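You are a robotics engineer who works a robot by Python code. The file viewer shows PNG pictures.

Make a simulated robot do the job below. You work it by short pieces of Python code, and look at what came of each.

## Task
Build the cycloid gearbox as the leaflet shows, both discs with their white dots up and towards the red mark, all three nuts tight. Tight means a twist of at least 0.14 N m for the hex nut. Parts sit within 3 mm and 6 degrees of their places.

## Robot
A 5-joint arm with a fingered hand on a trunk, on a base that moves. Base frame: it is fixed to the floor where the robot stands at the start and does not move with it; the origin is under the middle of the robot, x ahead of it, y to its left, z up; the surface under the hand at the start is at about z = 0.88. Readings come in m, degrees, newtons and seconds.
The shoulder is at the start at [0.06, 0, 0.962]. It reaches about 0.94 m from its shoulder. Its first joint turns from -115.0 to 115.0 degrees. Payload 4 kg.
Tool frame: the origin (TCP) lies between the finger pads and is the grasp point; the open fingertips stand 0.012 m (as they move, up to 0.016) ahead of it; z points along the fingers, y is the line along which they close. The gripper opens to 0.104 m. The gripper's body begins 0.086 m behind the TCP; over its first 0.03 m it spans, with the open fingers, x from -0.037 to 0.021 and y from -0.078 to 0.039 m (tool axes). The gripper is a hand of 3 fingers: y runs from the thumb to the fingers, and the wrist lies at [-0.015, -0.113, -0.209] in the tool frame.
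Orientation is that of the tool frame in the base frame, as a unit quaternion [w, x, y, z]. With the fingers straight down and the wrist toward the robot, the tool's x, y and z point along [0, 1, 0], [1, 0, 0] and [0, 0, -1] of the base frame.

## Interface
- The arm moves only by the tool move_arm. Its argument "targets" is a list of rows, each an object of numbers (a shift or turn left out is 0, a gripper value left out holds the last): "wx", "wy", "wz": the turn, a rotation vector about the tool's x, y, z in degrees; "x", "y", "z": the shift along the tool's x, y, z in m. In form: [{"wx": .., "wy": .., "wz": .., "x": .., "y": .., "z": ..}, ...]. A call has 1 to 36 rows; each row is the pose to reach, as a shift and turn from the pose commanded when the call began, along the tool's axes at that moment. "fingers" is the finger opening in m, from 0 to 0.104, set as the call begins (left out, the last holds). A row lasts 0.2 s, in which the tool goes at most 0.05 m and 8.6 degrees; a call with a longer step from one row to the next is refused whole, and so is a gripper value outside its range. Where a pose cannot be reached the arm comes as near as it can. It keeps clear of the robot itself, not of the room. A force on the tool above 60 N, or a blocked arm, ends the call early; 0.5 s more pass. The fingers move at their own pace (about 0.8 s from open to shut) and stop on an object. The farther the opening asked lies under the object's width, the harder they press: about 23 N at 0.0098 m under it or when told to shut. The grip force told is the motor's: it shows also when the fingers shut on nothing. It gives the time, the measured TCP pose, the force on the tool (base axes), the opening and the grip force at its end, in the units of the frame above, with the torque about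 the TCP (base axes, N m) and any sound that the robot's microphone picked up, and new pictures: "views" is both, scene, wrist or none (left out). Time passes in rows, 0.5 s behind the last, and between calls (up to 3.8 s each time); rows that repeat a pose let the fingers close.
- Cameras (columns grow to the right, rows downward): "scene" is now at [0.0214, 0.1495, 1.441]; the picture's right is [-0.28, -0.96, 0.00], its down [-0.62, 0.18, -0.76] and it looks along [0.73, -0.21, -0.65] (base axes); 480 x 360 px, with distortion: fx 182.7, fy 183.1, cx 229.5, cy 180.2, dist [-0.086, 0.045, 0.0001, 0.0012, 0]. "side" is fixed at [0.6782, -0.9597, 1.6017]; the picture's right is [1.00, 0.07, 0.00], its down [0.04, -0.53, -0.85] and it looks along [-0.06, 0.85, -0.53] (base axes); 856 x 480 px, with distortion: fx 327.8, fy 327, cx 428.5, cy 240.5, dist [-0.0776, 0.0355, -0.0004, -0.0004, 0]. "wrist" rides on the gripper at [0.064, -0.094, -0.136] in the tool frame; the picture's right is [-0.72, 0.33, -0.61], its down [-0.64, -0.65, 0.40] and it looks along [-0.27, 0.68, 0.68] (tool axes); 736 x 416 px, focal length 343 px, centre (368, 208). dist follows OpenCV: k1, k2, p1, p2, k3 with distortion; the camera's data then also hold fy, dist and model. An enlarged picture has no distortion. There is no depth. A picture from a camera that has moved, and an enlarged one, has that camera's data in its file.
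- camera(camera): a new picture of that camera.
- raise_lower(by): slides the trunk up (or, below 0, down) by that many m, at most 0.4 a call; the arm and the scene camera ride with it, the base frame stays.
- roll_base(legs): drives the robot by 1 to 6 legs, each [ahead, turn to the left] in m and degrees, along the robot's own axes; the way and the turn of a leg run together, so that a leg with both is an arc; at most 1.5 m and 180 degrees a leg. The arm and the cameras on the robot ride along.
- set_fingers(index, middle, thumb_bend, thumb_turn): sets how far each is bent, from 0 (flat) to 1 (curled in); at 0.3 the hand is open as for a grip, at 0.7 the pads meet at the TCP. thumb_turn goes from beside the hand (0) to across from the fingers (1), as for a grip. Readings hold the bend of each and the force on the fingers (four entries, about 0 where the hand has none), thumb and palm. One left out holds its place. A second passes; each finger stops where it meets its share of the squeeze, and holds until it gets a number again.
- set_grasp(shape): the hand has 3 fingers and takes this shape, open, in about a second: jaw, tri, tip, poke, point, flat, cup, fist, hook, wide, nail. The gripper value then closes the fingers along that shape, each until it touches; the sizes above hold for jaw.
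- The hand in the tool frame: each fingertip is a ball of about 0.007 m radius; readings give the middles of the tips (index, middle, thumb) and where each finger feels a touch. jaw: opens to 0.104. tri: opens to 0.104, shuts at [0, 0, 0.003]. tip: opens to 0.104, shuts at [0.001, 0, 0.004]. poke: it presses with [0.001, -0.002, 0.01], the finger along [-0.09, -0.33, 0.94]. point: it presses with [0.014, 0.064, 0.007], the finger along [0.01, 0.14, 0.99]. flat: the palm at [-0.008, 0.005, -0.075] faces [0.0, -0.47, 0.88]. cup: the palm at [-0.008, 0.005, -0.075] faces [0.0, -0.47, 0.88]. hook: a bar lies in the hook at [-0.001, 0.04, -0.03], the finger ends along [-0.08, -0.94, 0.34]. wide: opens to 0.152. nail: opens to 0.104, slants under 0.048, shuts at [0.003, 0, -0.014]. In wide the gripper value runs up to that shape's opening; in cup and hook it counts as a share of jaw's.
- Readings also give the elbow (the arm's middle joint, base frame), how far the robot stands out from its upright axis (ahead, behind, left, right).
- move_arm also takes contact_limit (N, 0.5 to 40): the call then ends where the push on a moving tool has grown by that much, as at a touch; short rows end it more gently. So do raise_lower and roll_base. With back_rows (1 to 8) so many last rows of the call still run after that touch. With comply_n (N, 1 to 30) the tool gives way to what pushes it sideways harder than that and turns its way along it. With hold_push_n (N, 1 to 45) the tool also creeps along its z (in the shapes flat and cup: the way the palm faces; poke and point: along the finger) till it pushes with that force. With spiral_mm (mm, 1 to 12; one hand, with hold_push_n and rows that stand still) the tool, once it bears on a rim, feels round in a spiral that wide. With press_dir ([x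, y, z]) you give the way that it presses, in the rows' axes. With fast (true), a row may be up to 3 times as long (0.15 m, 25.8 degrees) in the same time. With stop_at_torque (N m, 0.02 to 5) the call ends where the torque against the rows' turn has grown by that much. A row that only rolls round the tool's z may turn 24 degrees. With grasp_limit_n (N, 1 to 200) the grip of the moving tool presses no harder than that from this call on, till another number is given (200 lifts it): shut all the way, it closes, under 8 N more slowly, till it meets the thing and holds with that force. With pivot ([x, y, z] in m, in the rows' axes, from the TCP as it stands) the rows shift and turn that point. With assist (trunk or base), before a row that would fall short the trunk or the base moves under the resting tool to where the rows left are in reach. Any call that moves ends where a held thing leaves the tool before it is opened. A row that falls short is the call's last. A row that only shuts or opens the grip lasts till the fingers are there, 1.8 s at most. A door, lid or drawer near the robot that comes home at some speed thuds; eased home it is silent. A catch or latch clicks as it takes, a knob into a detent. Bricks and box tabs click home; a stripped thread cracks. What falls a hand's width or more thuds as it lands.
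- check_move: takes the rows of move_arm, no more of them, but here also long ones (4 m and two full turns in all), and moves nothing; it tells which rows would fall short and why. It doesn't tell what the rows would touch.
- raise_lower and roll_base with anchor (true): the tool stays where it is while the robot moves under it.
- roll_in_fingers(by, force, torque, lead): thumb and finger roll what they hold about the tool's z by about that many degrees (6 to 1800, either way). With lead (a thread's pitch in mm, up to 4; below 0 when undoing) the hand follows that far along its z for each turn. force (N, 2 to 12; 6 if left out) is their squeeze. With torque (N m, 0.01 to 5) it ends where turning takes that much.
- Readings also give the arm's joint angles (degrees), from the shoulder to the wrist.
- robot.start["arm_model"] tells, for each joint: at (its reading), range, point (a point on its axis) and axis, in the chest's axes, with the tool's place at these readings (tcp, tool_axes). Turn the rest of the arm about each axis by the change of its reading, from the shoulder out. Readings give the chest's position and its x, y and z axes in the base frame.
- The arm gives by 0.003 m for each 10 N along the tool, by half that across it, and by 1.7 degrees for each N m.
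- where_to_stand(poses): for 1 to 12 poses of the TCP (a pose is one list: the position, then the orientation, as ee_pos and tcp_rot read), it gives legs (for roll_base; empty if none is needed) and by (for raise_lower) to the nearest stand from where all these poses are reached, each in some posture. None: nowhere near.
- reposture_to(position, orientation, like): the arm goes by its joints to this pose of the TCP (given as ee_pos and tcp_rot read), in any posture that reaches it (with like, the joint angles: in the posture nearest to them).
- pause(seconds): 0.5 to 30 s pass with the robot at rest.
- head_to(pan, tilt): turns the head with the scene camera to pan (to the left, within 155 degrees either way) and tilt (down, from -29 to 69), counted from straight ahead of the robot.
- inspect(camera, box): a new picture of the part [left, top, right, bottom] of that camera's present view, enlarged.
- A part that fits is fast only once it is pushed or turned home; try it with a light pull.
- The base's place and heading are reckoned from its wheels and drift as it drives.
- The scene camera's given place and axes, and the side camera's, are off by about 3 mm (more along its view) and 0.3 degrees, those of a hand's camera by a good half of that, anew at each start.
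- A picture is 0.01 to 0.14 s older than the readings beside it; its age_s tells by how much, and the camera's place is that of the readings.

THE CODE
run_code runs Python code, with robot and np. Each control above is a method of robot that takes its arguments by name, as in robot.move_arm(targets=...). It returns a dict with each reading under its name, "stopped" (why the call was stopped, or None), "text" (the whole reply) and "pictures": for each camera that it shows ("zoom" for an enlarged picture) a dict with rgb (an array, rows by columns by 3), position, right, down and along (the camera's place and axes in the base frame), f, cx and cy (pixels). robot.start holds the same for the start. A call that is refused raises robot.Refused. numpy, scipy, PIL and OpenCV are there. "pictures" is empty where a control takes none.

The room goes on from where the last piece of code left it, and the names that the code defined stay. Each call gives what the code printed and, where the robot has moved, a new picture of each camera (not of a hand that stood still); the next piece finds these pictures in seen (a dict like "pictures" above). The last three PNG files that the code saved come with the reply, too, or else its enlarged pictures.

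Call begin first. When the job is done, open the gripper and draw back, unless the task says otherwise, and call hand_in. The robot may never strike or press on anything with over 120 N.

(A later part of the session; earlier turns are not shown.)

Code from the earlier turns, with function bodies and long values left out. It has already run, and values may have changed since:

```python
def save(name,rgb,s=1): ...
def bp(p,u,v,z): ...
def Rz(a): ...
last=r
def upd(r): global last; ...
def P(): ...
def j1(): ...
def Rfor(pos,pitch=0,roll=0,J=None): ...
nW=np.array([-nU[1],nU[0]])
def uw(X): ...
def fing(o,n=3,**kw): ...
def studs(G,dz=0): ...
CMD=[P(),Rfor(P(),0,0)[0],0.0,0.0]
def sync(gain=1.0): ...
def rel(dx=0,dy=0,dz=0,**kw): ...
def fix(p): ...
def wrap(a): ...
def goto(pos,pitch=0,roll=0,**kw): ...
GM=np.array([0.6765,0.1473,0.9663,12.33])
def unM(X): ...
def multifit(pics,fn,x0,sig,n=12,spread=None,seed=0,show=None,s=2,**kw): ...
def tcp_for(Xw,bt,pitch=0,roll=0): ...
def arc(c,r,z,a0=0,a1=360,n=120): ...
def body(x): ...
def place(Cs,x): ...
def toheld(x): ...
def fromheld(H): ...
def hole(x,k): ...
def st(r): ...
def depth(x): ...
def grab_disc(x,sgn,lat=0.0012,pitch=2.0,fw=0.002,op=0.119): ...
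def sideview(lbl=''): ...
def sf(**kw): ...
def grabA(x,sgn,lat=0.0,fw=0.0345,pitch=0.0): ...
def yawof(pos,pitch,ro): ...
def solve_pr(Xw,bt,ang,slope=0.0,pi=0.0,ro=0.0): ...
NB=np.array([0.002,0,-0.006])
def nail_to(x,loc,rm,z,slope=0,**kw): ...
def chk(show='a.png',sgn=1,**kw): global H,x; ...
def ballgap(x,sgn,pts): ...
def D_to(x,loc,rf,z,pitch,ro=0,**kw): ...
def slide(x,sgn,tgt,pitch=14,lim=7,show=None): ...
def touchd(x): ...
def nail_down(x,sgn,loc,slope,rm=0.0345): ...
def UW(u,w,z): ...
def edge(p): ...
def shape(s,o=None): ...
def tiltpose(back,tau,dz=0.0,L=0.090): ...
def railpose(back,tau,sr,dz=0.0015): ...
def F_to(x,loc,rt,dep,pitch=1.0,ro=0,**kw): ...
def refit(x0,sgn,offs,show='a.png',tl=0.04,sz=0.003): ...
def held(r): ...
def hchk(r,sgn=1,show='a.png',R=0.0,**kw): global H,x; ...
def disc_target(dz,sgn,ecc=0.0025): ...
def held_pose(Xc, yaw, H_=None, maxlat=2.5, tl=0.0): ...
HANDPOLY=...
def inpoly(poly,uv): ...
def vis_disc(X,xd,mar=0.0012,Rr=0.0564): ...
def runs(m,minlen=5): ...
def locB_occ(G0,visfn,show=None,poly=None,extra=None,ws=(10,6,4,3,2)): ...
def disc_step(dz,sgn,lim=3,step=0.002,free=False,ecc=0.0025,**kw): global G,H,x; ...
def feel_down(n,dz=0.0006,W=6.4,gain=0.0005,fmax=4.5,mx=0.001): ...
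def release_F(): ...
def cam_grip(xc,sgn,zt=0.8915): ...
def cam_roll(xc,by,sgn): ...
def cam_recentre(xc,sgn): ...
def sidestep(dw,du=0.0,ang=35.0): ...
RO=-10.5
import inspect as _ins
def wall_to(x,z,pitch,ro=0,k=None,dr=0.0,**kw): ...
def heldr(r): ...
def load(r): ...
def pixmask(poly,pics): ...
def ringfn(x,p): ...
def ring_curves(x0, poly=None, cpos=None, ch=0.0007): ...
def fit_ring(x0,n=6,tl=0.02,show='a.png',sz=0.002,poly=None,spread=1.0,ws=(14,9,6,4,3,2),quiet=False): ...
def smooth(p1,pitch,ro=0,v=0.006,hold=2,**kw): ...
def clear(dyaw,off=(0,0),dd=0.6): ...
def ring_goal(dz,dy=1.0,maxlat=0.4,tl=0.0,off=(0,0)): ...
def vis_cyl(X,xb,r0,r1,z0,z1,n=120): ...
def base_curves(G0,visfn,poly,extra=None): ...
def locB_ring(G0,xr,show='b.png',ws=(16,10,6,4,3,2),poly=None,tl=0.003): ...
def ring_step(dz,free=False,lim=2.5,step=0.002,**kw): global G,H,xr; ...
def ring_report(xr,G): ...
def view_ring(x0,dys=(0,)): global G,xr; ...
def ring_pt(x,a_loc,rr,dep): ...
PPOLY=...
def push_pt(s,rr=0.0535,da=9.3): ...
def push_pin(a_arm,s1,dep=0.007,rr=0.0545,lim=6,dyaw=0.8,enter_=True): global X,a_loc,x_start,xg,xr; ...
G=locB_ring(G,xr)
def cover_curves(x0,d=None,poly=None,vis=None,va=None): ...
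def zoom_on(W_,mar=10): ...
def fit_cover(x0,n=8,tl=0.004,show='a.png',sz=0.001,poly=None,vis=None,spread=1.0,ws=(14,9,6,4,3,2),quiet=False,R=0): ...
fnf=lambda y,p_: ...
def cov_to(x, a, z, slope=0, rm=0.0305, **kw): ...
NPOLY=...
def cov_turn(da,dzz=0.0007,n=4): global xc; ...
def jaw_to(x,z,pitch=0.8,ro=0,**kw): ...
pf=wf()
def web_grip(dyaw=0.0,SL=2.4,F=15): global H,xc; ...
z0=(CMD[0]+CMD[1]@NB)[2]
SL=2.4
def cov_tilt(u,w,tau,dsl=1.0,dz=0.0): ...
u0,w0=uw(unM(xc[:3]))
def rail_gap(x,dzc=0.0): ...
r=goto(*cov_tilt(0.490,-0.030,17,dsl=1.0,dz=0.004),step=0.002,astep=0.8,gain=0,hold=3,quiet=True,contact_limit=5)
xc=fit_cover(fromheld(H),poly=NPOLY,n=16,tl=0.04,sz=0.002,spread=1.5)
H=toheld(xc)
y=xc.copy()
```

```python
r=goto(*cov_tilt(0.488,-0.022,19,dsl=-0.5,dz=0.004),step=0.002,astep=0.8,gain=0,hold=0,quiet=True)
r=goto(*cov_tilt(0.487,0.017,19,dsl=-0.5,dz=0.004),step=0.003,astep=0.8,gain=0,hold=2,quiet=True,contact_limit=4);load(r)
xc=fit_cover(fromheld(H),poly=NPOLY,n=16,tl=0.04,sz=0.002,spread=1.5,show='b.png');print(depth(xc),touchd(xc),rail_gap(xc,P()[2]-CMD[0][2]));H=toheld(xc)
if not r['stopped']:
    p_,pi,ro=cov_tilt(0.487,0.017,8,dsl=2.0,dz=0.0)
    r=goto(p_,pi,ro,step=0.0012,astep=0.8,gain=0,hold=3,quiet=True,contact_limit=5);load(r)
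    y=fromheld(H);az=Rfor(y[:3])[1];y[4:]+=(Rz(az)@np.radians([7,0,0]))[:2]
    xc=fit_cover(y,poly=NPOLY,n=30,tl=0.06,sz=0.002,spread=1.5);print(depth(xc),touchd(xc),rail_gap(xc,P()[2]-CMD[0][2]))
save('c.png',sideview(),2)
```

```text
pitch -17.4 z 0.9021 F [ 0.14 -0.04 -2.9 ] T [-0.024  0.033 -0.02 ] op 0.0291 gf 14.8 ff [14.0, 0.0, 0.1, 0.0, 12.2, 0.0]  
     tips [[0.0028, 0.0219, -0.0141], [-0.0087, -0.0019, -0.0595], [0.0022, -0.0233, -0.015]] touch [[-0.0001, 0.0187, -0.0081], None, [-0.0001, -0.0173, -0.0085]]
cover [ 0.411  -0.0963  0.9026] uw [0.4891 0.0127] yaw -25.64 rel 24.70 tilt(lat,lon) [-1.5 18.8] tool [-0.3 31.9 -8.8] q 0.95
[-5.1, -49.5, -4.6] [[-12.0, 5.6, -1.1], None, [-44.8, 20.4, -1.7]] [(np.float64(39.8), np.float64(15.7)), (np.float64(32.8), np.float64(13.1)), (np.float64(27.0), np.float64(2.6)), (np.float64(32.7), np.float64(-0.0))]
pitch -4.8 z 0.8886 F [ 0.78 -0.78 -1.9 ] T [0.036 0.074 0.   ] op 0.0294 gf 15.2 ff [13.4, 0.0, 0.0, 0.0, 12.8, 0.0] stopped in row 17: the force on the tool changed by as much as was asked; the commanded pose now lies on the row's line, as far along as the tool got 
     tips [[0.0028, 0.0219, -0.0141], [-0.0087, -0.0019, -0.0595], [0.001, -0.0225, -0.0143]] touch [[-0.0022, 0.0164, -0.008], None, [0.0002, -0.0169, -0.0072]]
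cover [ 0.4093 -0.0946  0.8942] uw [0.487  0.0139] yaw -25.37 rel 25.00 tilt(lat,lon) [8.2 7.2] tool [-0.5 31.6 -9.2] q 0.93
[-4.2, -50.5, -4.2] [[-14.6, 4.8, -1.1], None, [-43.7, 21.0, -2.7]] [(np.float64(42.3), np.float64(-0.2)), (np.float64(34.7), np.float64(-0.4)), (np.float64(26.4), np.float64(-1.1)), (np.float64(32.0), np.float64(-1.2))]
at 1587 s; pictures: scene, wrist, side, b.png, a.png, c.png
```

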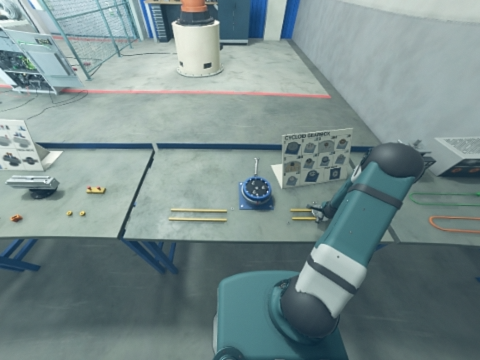

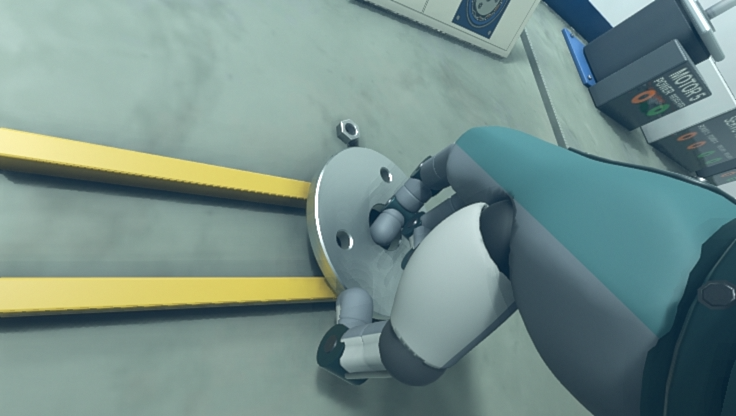

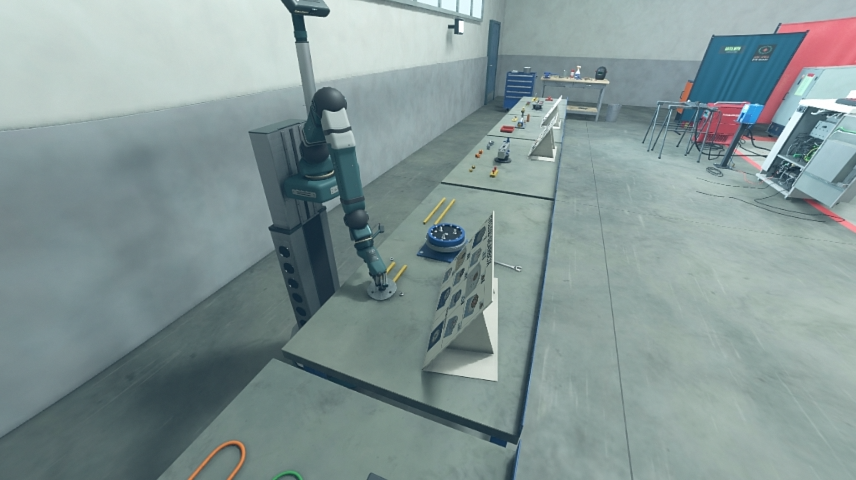

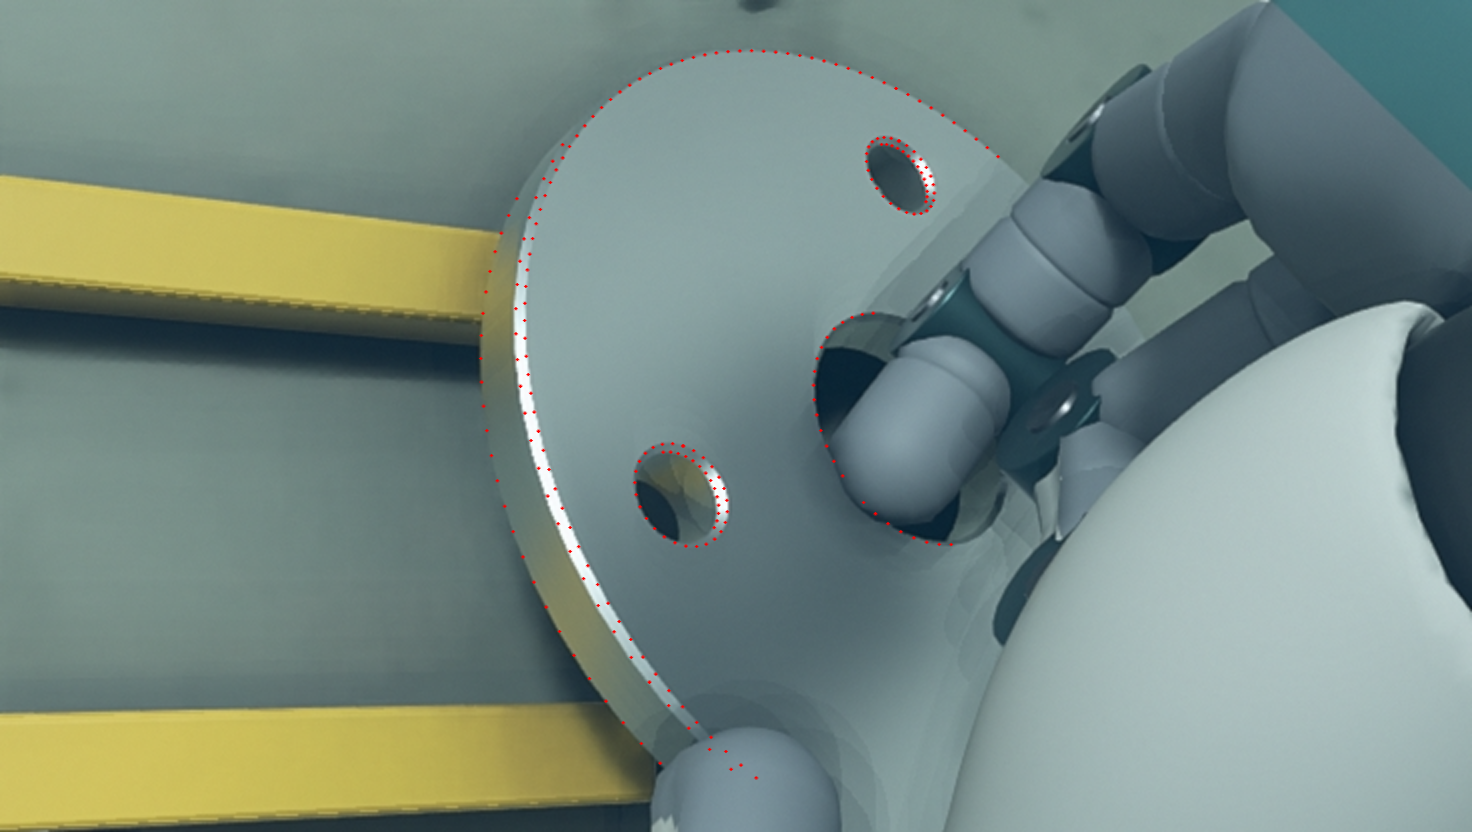

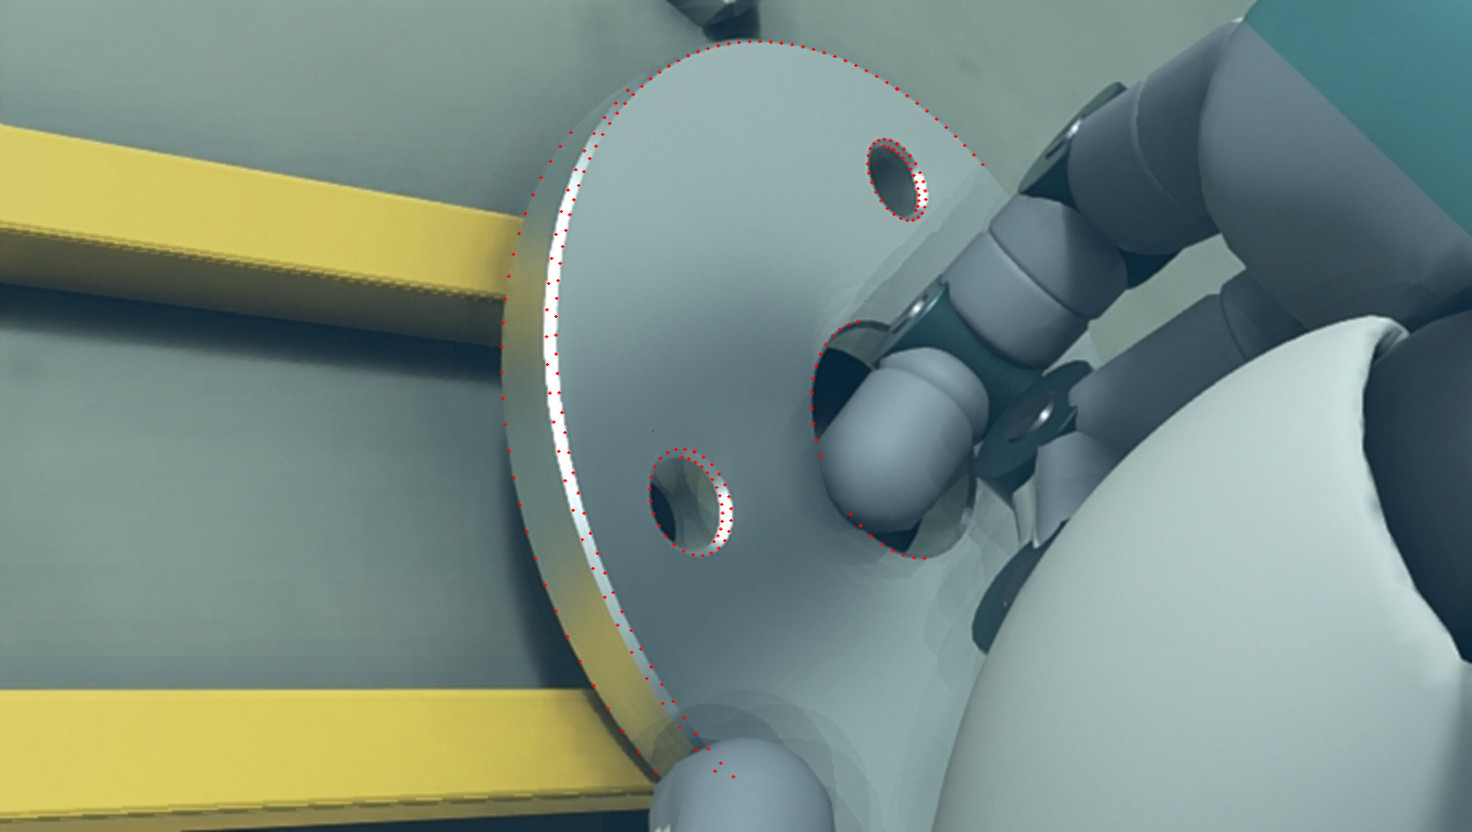

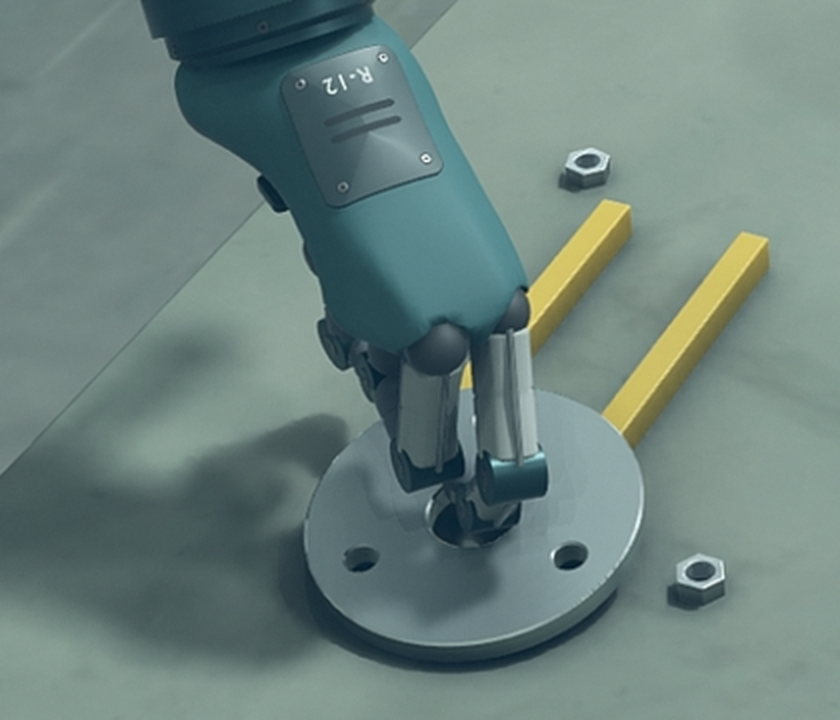

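```python
r=fing(0.036,5);st(r)
r=rel(dz=0.03,step=0.003,gain=0,quiet=True)
r=goto(np.r_[xc[:2],0.955],10,0,step=0.008,astep=3,hold=2,quiet=True);sync()
r=shape('jaw',0.05);r=shape('poke');PTb=np.array(r['fingertips'][0])
r=goto(tcp_for([xc[0],xc[1],0.915],PTb,14),14,0,step=0.008,astep=3,hold=3,quiet=True,gain=0.5);PTb=np.array(r['fingertips'][0]);print(PTb)
xc=fit_cover(xc,poly=PPOLY,n=30,tl=0.03,sz=0.002,spread=2.5)
```

```text
F [0.14, -0.12, -0.01] T [0.0, 0.03, 0.01] z 0.8884 op 0.0353 gf 0.1 ff [0.0, 0.0, 0.1, 0.0, 0.1, 0.1] 
   tips [[0.0019, 0.0257, -0.0139], [-0.0089, -0.0037, -0.0477], [0.0012, -0.026, -0.0149]] 
   touch None
jaw [[0.0064, 0.0324, 0.0041], [-0.0109, 0.0321, 0.0044], [-0.0001, -0.0334, 0.0025]] [0.5, 0.51, 0.51, 1.0]
poke [[0.0021, 0.0007, 0.0028], [-0.0092, -0.004, -0.0469], [0.0064, -0.0028, -0.0406]] [0.71, 0.93, 1.0, 1.0]
[0.0021 0.0007 0.0028]
cover [ 0.4092 -0.0966  0.895 ] uw [0.4873 0.0119] yaw -25.77 rel 24.75 tilt(lat,lon) [8.3 5.7] tool [ 1.  -2.8 22.5] q 0.97
at 1600 s; pictures: scene, wrist, side, a.png
```

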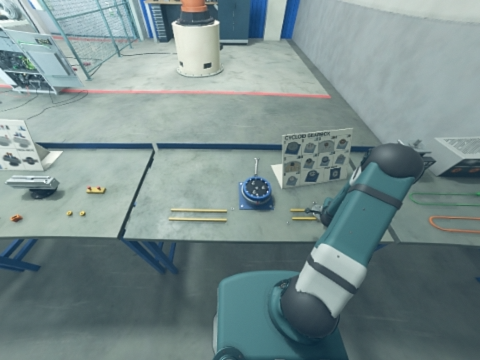

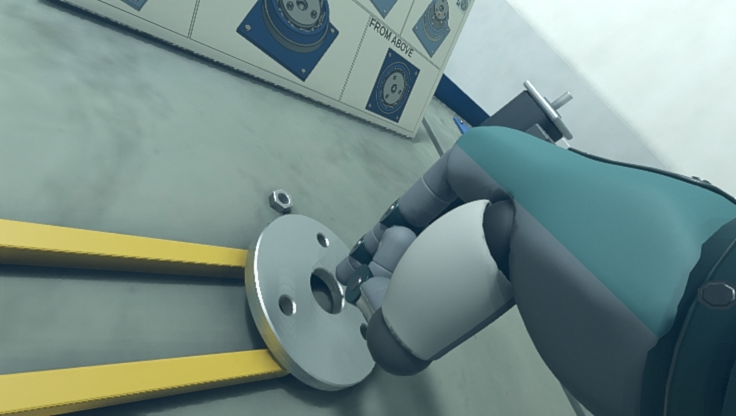

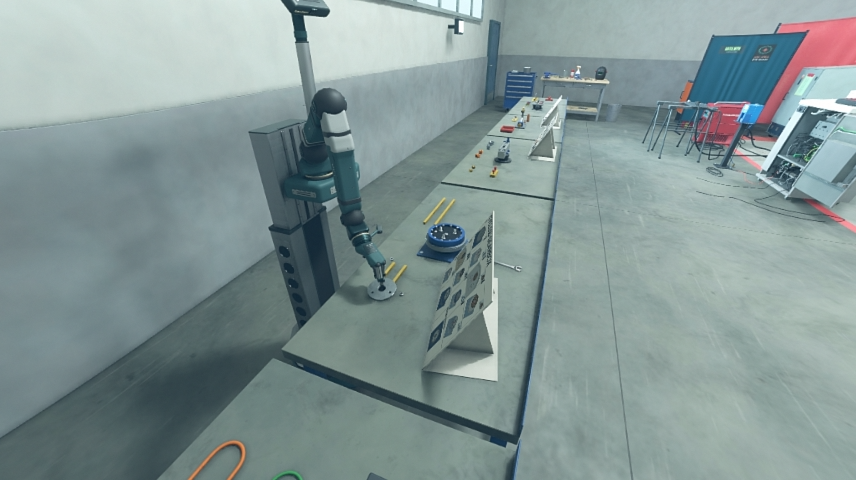

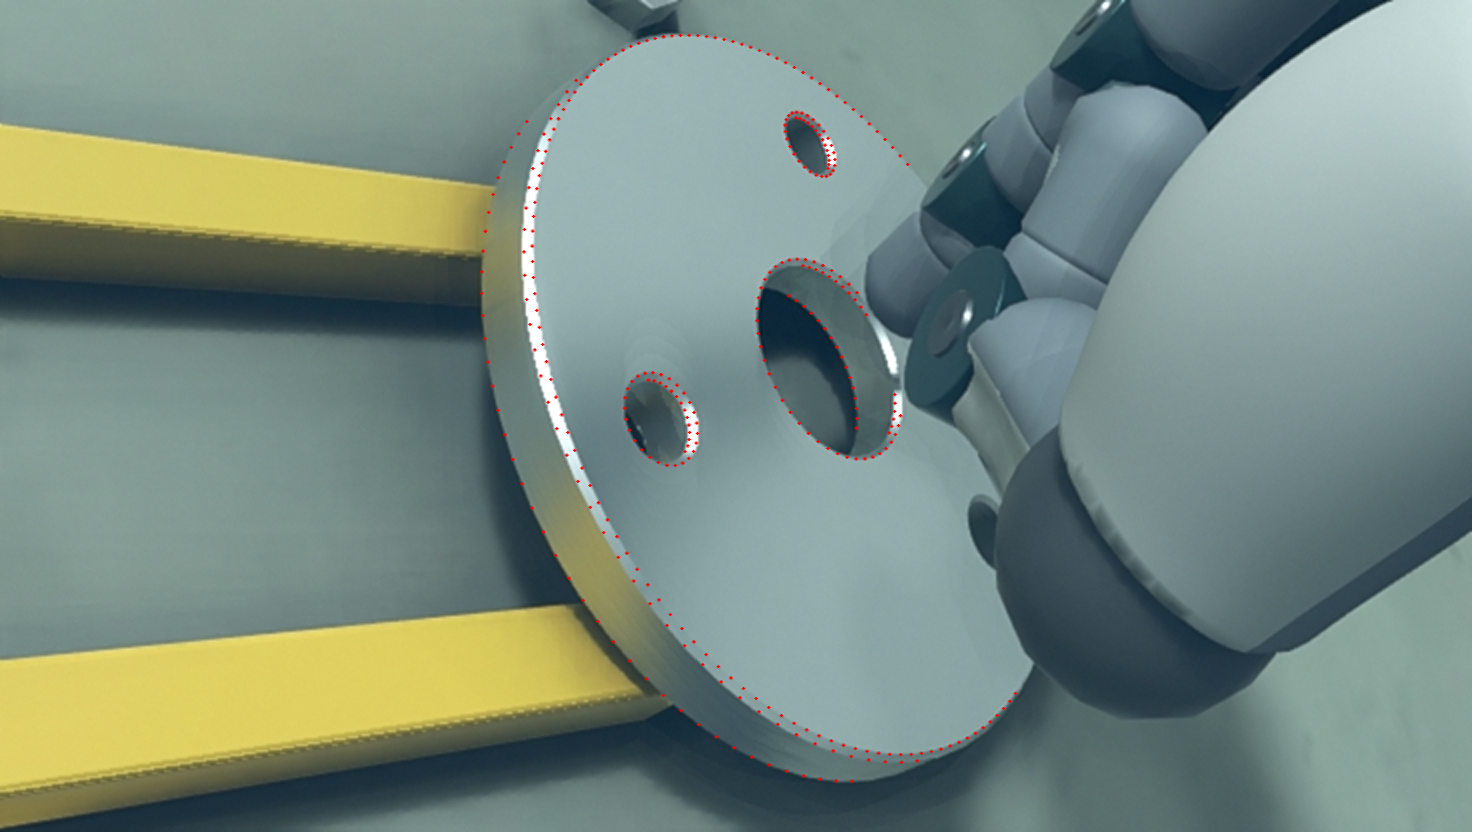

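```python
r=goto(tcp_for([xc[0],xc[1],0.8935],PTb,14),14,0,step=0.002,contact_limit=2.5,gain=0,quiet=True);assert not r['stopped'],r['text']
for (u,w) in ((0.483,0.035),(0.4805,0.06),(0.4805,0.082)):
    r=goto(tcp_for(UW(u,w,0.8945),PTb,14),14,0,step=0.002,contact_limit=7,gain=0,quiet=True,hold=2);load(r)
    if r['stopped'] and 'force' not in r['stopped']: break
    if r['stopped']:
        r=upd(robot.pause(seconds=0.5));load(r)
        if np.linalg.norm(r['mean force'])>5: break
y=np.r_[CMD[0]+CMD[1]@PTb-0.006*Rz(G[3]-GM[3])@np.r_[nW,0],xc[3],0,0];y[2]=0.8995
xc=fit_cover(y,poly=PPOLY,n=30,tl=0.03,sz=0.002,spread=2.5)
```

```text
pitch 14.0 z 0.8961 F [ 1.27 -2.    1.06] T [0.021 0.009 0.01 ] op 0.0 gf 0.0 ff [1.7, 0.0, 0.0, 0.0, 0.1, 0.1]  
     tips [[0.0018, 0.0005, 0.0029], [-0.0092, -0.004, -0.0469], [0.0064, -0.0028, -0.0406]] touch [[0.0085, -0.0012, -0.0041], None, None]
pitch 13.9 z 0.8969 F [ 0.2  -0.46 -0.53] T [ 0.036 -0.006  0.02 ] op 0.0 gf 0.1 ff [0.6, 0.0, 0.1, 0.0, 0.1, 0.1]  
     tips [[0.0019, 0.0016, 0.0037], [-0.0092, -0.004, -0.0469], [0.0064, -0.0028, -0.0406]] touch [[0.0089, 0.0003, -0.0027], None, None]
pitch 13.9 z 0.8954 F [ 0.63 -1.54  0.69] T [0.014 0.028 0.01 ] op 0.0 gf 0.2 ff [1.8, 0.0, 0.1, 0.0, 0.1, 0.0]  
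     tips [[0.0021, 0.0032, 0.0043], [-0.0092, -0.004, -0.0469], [0.0064, -0.0028, -0.0406]] touch [[0.0074, 0.0016, -0.0027], None, None]
cover [ 0.4207 -0.0368  0.9006] uw [0.484  0.0728] yaw -18.59 rel 26.37 tilt(lat,lon) [ 0.  -0.2] tool [-4.   9.7 -1.2] q 0.98
at 1611 s; pictures: scene, wrist, side, a.png
```

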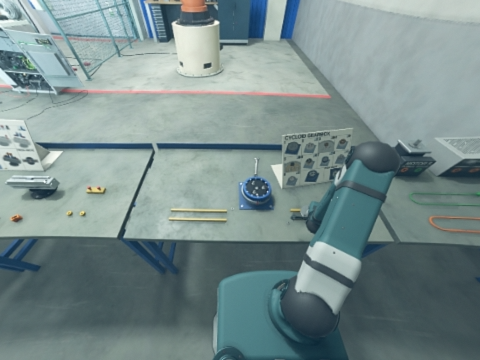

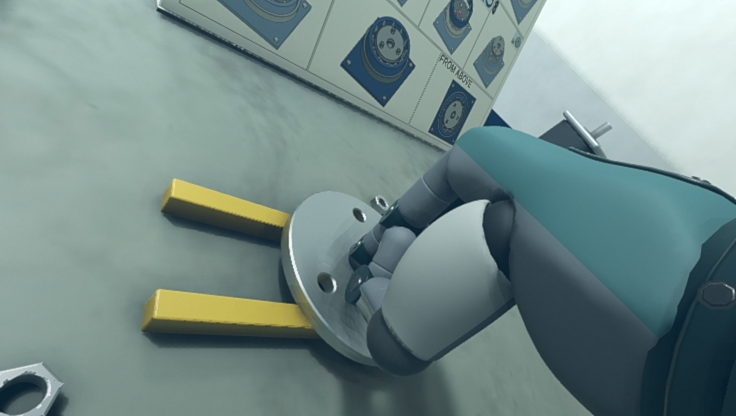

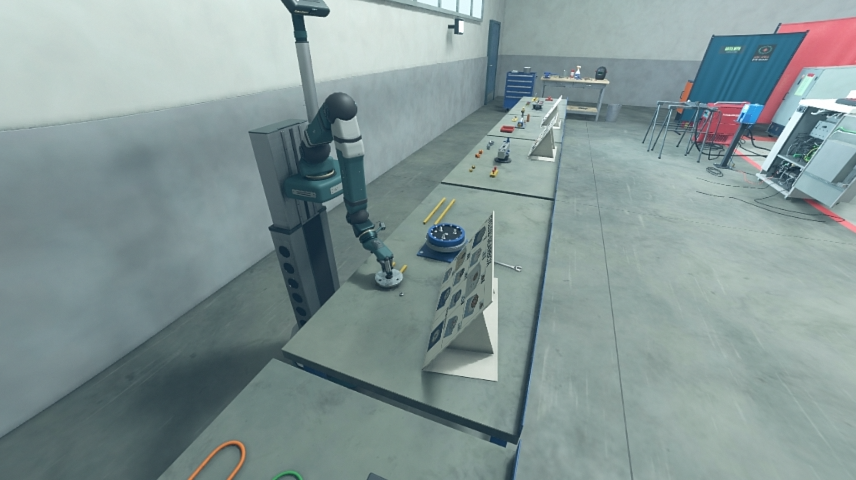

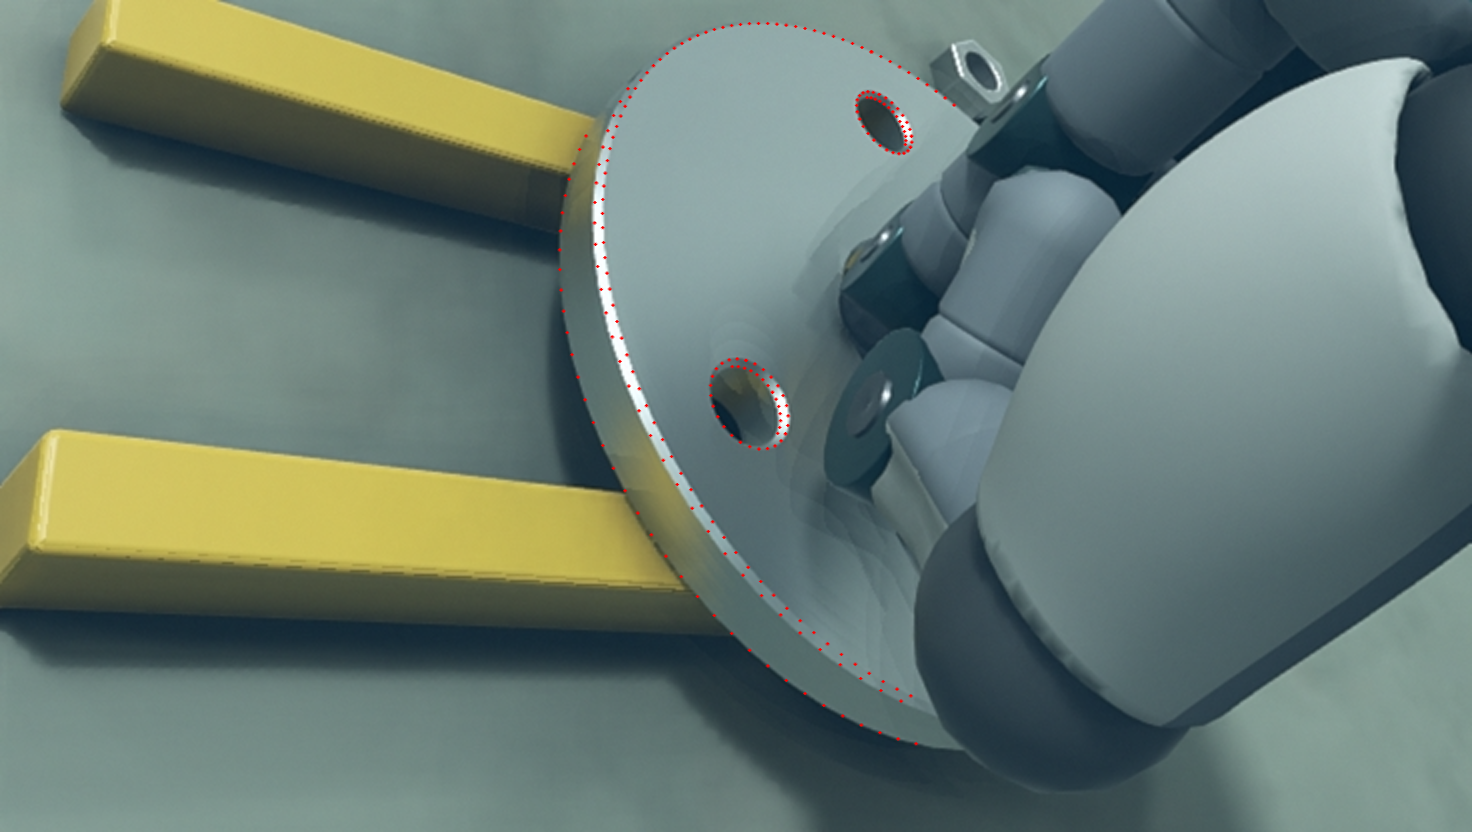

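```python
r=goto(tcp_for([xc[0],xc[1],0.8955],PTb,14),14,0,step=0.002,gain=0,quiet=True)
r=rel(dz=0.025,step=0.004,gain=0,quiet=True)
r=goto(np.r_[xc[:2],0.96],1.6,0,step=0.008,astep=3,hold=2,quiet=True);sync()
r=shape('jaw',0.104)
xc=fit_cover(xc,n=12,poly=HANDPOLY,R=0.005)
JB=np.array([-0.0012,-0.0004,0.0036])
r=jaw_to(xc,0.914,1.6,1.8,step=0.008,hold=3,quiet=True)
xc=fit_cover(xc,n=8,poly=HANDPOLY);print(last['fingertips'])
r=jaw_to(xc,xc[2]+0.002,1.6,1.8,step=0.002,hold=3,quiet=True,contact_limit=2.5);assert not r['stopped']
xc=fit_cover(xc,n=8,poly=HANDPOLY)
r=jaw_to(xc,xc[2]-0.005,1.6,1.8,step=0.001,hold=3,contact_limit=2.5);st(r)
xc=fit_cover(xc,n=8,poly=HANDPOLY);print(depth(xc),touchd(xc))
```

```text
jaw [[0.0067, 0.0538, 0.004], [-0.0102, 0.0592, 0.003], [0.0001, -0.0584, 0.0022]] [0.32, 0.3, 0.34, 0.97]
cover [ 0.4197 -0.0376  0.8987] uw [0.4833 0.0718] yaw -18.92 rel 26.22 tilt(lat,lon) [-0. -0.] tool [-0.2 -0.8 59.3] q 0.90
cover [ 0.4185 -0.0374  0.8972] uw [0.482  0.0717] yaw -19.24 rel 25.98 tilt(lat,lon) [ 0.1 -0.1] tool [-2.3 -1.8 20.4] q 0.92
[[0.0066, 0.0551, 0.0036], [-0.0102, 0.0592, 0.003], [0.0001, -0.0584, 0.0022]]
cover [ 0.4179 -0.0365  0.8975] uw [0.4812 0.0724] yaw -19.27 rel 25.92 tilt(lat,lon) [ 0.2 -0.2] tool [-1.  -1.5  5.2] q 0.95
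t 1631.3 pos [ 0.4217 -0.0356  0.897 ] pitch/roll/az 1.6 1.7 -44.9 F [-0.28, -0.04, -0.2] op 0.0973 gf 0.0   
   F [-0.28, -0.04, -0.2] T [0.0, 0.03, -0.01] z 0.897 op 0.0973 gf 0.0 ff [0.1, 0.1, 0.0, 0.0, 0.0, 0.1] 
   tips [[0.0066, 0.0551, 0.0036], [-0.0102, 0.0592, 0.003], [0.0001, -0.0584, 0.0022]] 
   touch None
cover [ 0.4176 -0.0369  0.8981] uw [0.4811 0.072 ] yaw -19.24 rel 26.02 tilt(lat,lon) [ 0.2 -0.2] tool [-1.6 -0.2 -1.9] q 0.94
[4.1, 3.7, 5.5] []
at 1631 s; pictures: scene, wrist, side, a.png
```

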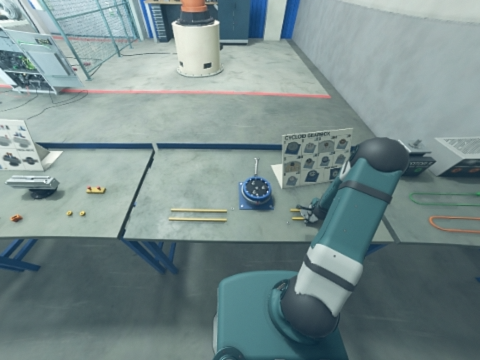

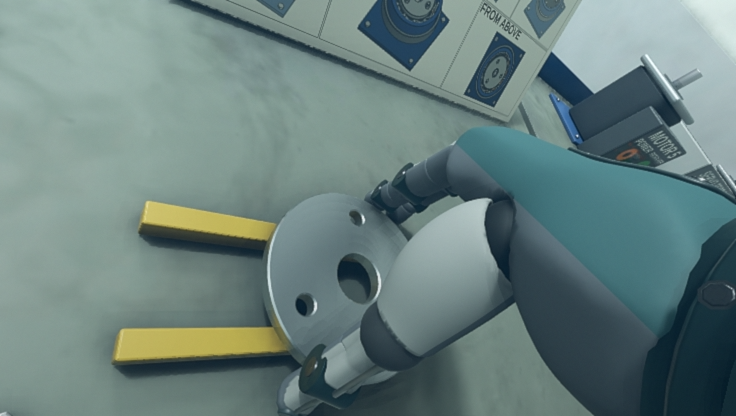

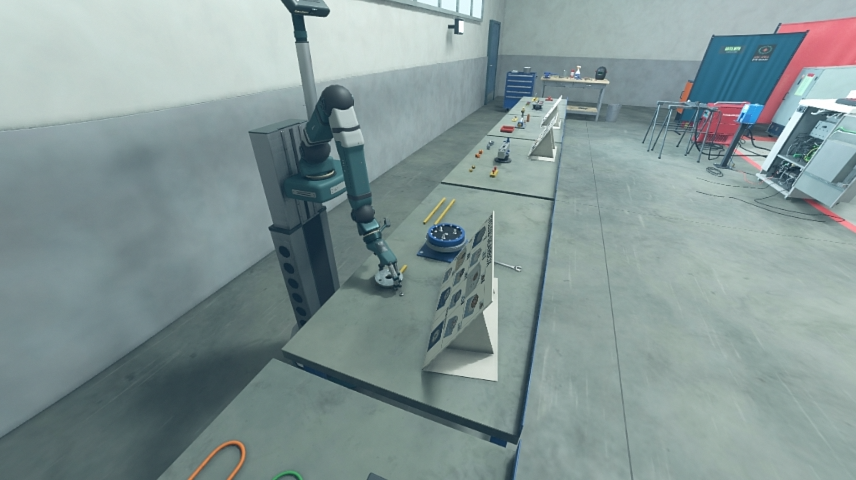

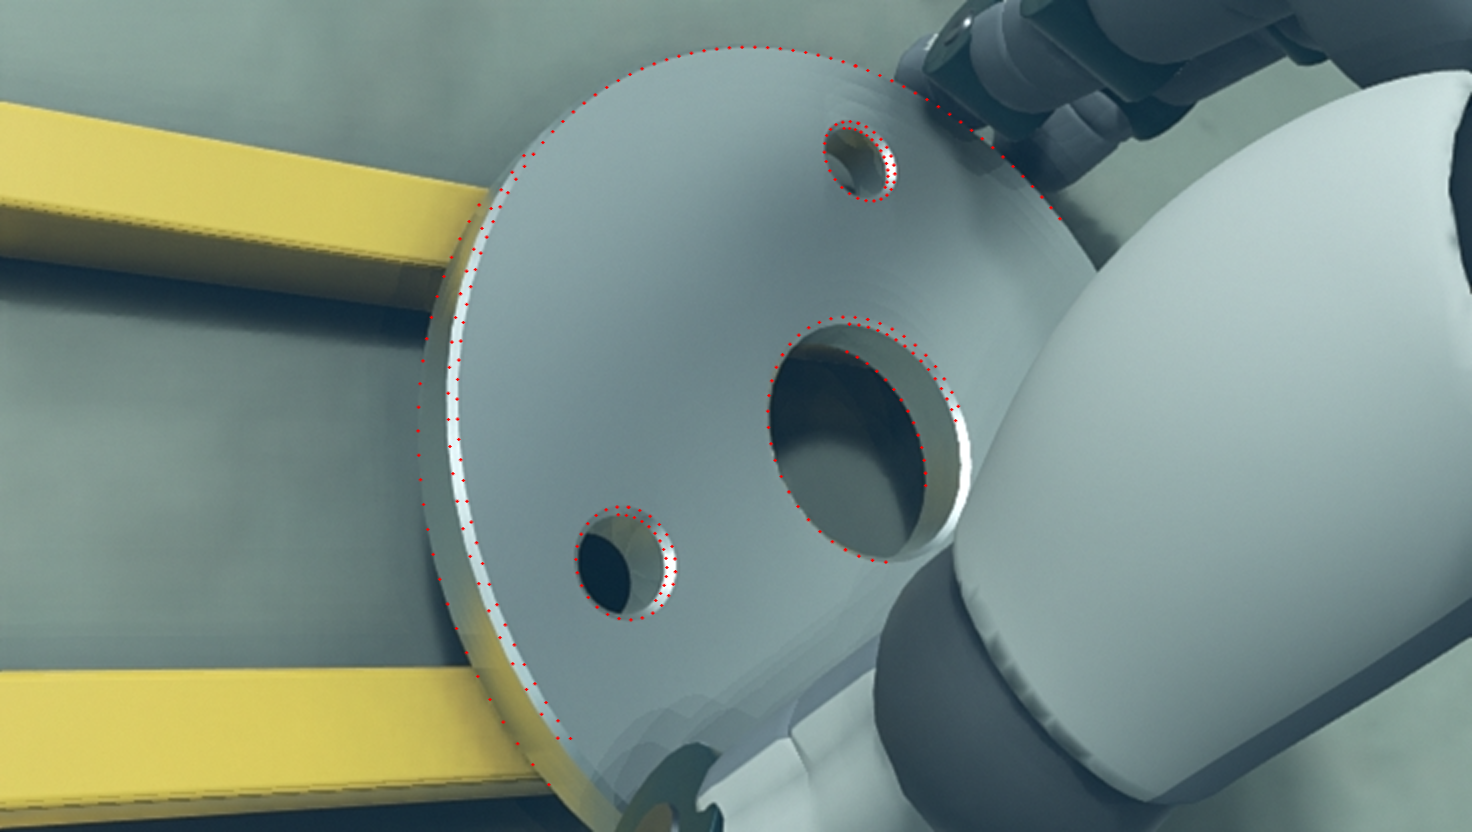

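```python
r=rel(dz=-0.0007,step=0.001,gain=0,quiet=True,hold=1)
r=fing(0.08,6,grasp_limit_n=6);st(r)
r=fing(0.08,5,grasp_limit_n=200);st(r)
xc=fit_cover(xc,poly=HANDPOLY,n=12,tl=0.02,spread=1.5);print(depth(xc),touchd(xc));H=toheld(xc)
r=rel(dz=0.007,step=0.001,hold=4,gain=0,quiet=True);load(r)
xc=fit_cover(fromheld(H),poly=HANDPOLY,n=20,tl=0.04,sz=0.002);print(depth(xc),touchd(xc));H=toheld(xc)
if not r['stopped']:
    r=upd(robot.pause(seconds=8));load(r)
    xc=fit_cover(fromheld(H),poly=HANDPOLY,n=20,tl=0.04,sz=0.002);print(depth(xc),touchd(xc));H=toheld(xc)
```

```text
F [-0.55, 0.43, 0.87] T [-0.09, -0.1, -0.02] z 0.8975 op 0.0929 gf 5.5 ff [5.5, 0.3, 0.0, 0.0, 5.4, 0.0] 
   tips [[0.0071, 0.0541, 0.0034], [-0.0112, 0.0537, 0.005], [-0.0002, -0.0527, 0.0022]] 
   touch [[0.0054, 0.0479, -0.0002], None, [0.0009, -0.0465, -0.0012]]
   F [0.01, 0.49, 1.73] T [-0.05, -0.07, 0.03] z 0.8977 op 0.0915 gf 22.7 ff [16.5, 5.6, 0.1, 0.1, 23.6, 0.1] 
   tips [[0.0056, 0.053, 0.0054], [-0.0112, 0.0528, 0.0038], [-0.0002, -0.0506, 0.0033]] 
   touch [[0.0058, 0.0476, 0.0001], [-0.0094, 0.0487, 0.0037], [0.0, -0.0462, -0.0013]]
cover [ 0.4197 -0.0393  0.8967] uw [0.4836 0.0701] yaw -19.31 rel 25.97 tilt(lat,lon) [ 0.3 -0. ] tool [-1.7  3.  -1.2] q 0.92
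[5.1, 3.8, 5.9] [[43.1, -13.8, 0.1], [37.2, -27.8, -3.7], [-42.9, 24.1, -1.2]]
pitch 1.4 z 0.9033 F [-0.07 -0.01 -3.94] T [ 0.035 -0.007 -0.04 ] op 0.0909 gf 22.7 ff [16.0, 6.3, 0.1, 0.0, 22.3, 0.0]  
     tips [[0.0057, 0.0524, 0.0042], [-0.0112, 0.0528, 0.0038], [0.0014, -0.0505, 0.003]] touch [[0.0045, 0.0483, -0.0004], [-0.0098, 0.0477, 0.0045], [0.0016, -0.0464, -0.0007]]
cover [ 0.4199 -0.0392  0.9031] uw [0.4838 0.0703] yaw -19.99 rel 25.27 tilt(lat,lon) [1.1 0.2] tool [-1.6  3.  -0.6] q 0.93
[3.2, 2.8, 5.3] [[43.2, -14.8, 1.2], [36.4, -27.4, -3.7], [-42.8, 25.0, -1.5]]
pitch 1.4 z 0.9033 F [-0.07  0.07 -3.95] T [-0.014 -0.014  0.   ] op 0.0918 gf 23.1 ff [16.0, 5.7, 0.0, 0.0, 21.8, 0.0]  
     tips [[0.0063, 0.053, 0.0046], [-0.0108, 0.0523, 0.004], [-0.0006, -0.0519, 0.0023]] touch [[0.006, 0.0477, 0.0009], [-0.0098, 0.0472, 0.0044], [0.0005, -0.047, -0.0013]]
cover [ 0.4195 -0.0386  0.9028] uw [0.4834 0.0707] yaw -19.80 rel 25.44 tilt(lat,lon) [0.2 0.2] tool [-1.4  2.4 -0.3] q 0.94
[3.2, 2.9, 4.3] [[43.8, -13.8, 0.3], [36.3, -27.7, -3.5], [-43.2, 24.0, -0.5]]
at 1647 s; pictures: scene, wrist, side, a.png
```

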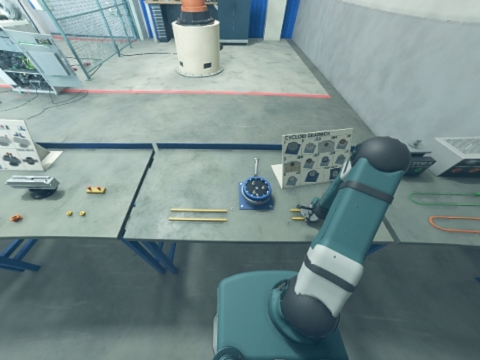

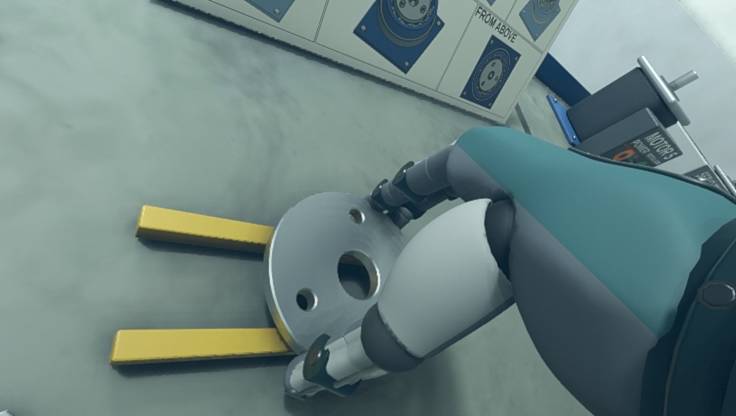

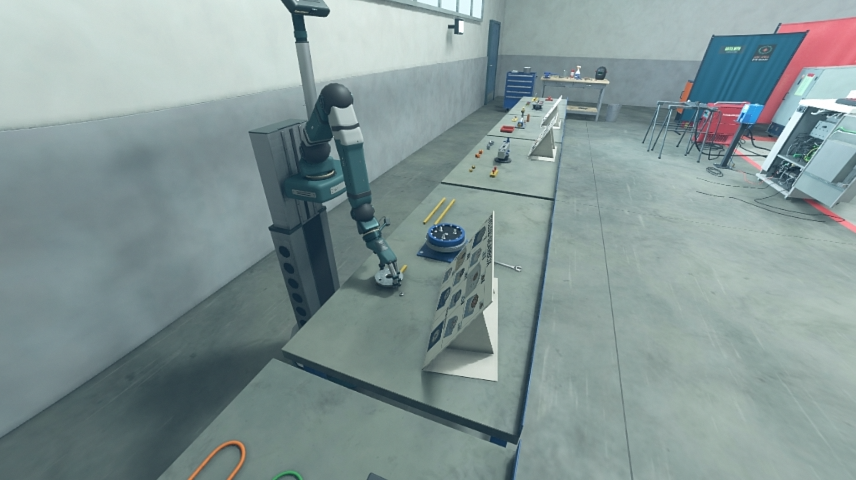

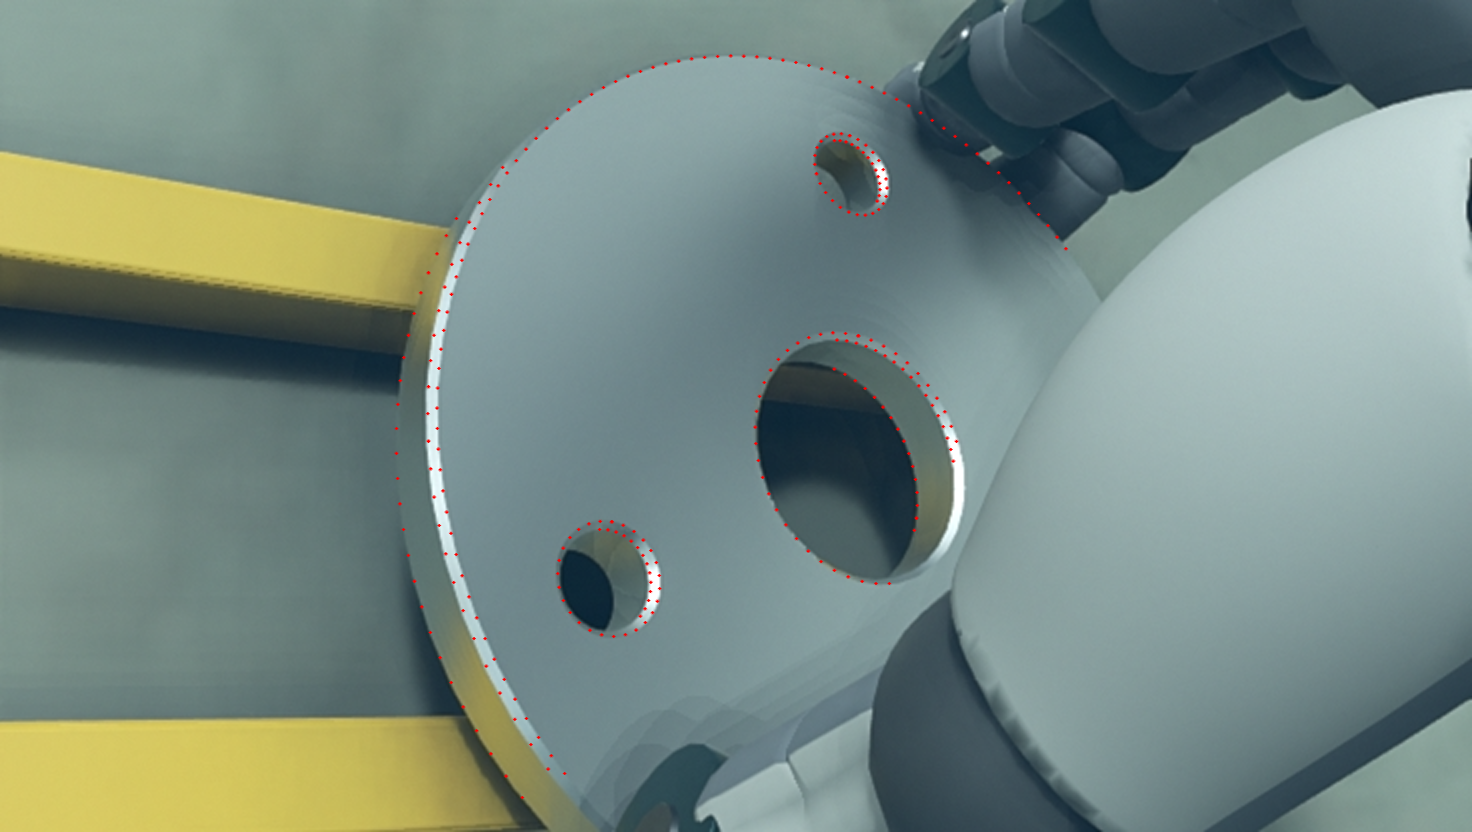

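```python
def cover_goal(dz,off=(0,0),maxlat=2.0,dyaw=0.0,tl=0.0):
    # dz: height of the cover's underside over the stud tops
    y0=fromheld(H);yw=y0[3]+wrap(Rfor(G[:3])[1]-Rfor(y0[:3])[1]);w=G[3]+dyaw+120*np.round((yw-G[3])/120)
    return held_pose(G[:3]+[off[0],off[1],dz+0.008],w,maxlat=maxlat,tl=tl)
def locB_cov(G0,xc,show='b.png',ws=(14,9,6,4,3,2),poly=None,tl=0.003,syaw=0.3):
    x=np.r_[G0[:4],0,0];p=fix(dict(f=343.1,cx=368.,cy=208.));poly=HANDPOLY if poly is None else poly
    xr_=np.r_[G0[:3]+[0,0,-0.0095],0,0,0]
    vis=lambda W_: vis_cyl(W_,xr_,0.056,0.0732,-0.0285,-0.0003,n=200)&(vis_cyl(W_,xc,-1,0.0495,-0.0095,0.0015,n=200) if xc is not None else True)
    def extra(a,dd):
        o=[arc(RO,0.0713,-0.0095,n=240)]
        for k in range(12): o+=[arc(RO+0.06*np.array([np.cos(np.radians(30*k+RY)),np.sin(np.radians(30*k+RY))]),0.0033,-0.0103,30*k+70,30*k+290,n=14)]
        return o
    vis2=lambda W_: np.where(W_[:,2]>G0[2]-0.012,vis_cyl(W_,xc,-1,0.0495,-0.0095,0.0015,n=200) if xc is not None else True,vis(W_))
    Cs=base_curves(x,vis2,poly,extra);pics=[zoom_on(np.vstack(place(Cs,x)),14)]
    fn=lambda y,p_:place(Cs,y)
    x,q=multifit(pics,fn,x,[.004,.004,.003,syaw,tl,tl],n=12,spread=[.0012,.0012,.001,0,0,0],ws=ws,minG=1.2)
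    Cs=base_curves(x,vis2,poly,extra)
    x,q=multifit(pics,fn,x,[.004,.004,.003,syaw,tl,tl],n=4,spread=[.0003,.0003,.0002,0,0,0],ws=(4,3,2),minG=1.2,show=show,s=2)
    print('base',x[:4],'tilt',np.degrees(x[4:]).round(2),'q %.2f'%q);return x[:4]
RO=(Rz(-15.8)@np.array([0.0007,-0.0001,0]))[:2];RY=0.76
def cov_rep():
    R_,t_=body(xc);azr=Rfor(G[:3])[1];hs=[R_@(Rz(120*k)@[0.034,0,-0.008])+t_ for k in range(3)];S=np.array(studs(G))
    for h in hs:
        j=np.linalg.norm(S[:,:2]-h[:2],axis=1).argmin();print('   hole-stud (far,left,up)',(Rz(-azr)@(h-S[j])*1e3).round(2))
    print('   dyaw %.2f'%((xc[3]-G[3]+60)%120-60),'tips',depth(xc))
r=smooth(np.r_[CMD[0][:2],1.0],CMD[2],CMD[3],v=0.008,hold=0);load(r);assert held(r)
p_,pi,ro,info=cover_goal(0.027);print(p_,pi,ro,info)
r=smooth(UW(0.525,0.24,1.003),pi,ro,v=0.012,hold=0);assert held(r)
r=smooth(p_,pi,ro,v=0.008,hold=3);load(r);assert held(r)
xc=fit_cover(fromheld(H),poly=HANDPOLY,n=12,tl=0.03,sz=0.002);H=toheld(xc)
G=locB_cov(G,xc);cov_rep()
```

```text
pitch 1.4 z 1.0024 F [-0.57  0.28 -3.5 ] T [-0.021  0.007  0.   ] op 0.0899 gf 22.7 ff [16.8, 5.5, 0.0, 0.0, 21.9, 0.0]  
     tips [[0.0057, 0.0507, 0.0055], [-0.011, 0.0511, 0.0052], [0.0, -0.0537, 0.0022]] touch [[0.0061, 0.0462, -0.0001], [-0.0096, 0.046, 0.0049], [0.0, -0.0484, -0.0009]]
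[0.5977 0.1998 1.0018] 1.764579647331429 -1.0927843103712382 (np.float64(-1.62), np.float64(0.0), np.float64(0.0))
pitch 1.9 z 1.0031 F [ 0.24 -0.08 -3.78] T [ 0.012 -0.008 -0.01 ] op 0.0899 gf 23.2 ff [16.7, 4.8, 0.0, 0.0, 21.5, 0.1]  
     tips [[0.0057, 0.0507, 0.0055], [-0.011, 0.0511, 0.0052], [0.0, -0.0537, 0.0022]] touch [[0.0051, 0.0457, 0.0005], [-0.0097, 0.0463, 0.0053], [0.001, -0.0483, -0.0017]]
cover [0.5986 0.1978 1.002 ] uw [0.5998 0.3435] yaw 15.73 rel 27.87 tilt(lat,lon) [1.5 0.4] tool [-1.8  1.3 -0.2] q 0.93
base [ 0.5984  0.1963  0.9661 16.2441] tilt [-0.   -0.06] q 0.94
   hole-stud (far,left,up) [-0.04  1.46 28.11]
   hole-stud (far,left,up) [-0.02  1.98 28.63]
   hole-stud (far,left,up) [-0.49  1.75 27.07]
   dyaw -0.51 tips [4.1, 3.1, 4.5]
at 1662 s; pictures: scene, wrist, side, a.png, b.png
```

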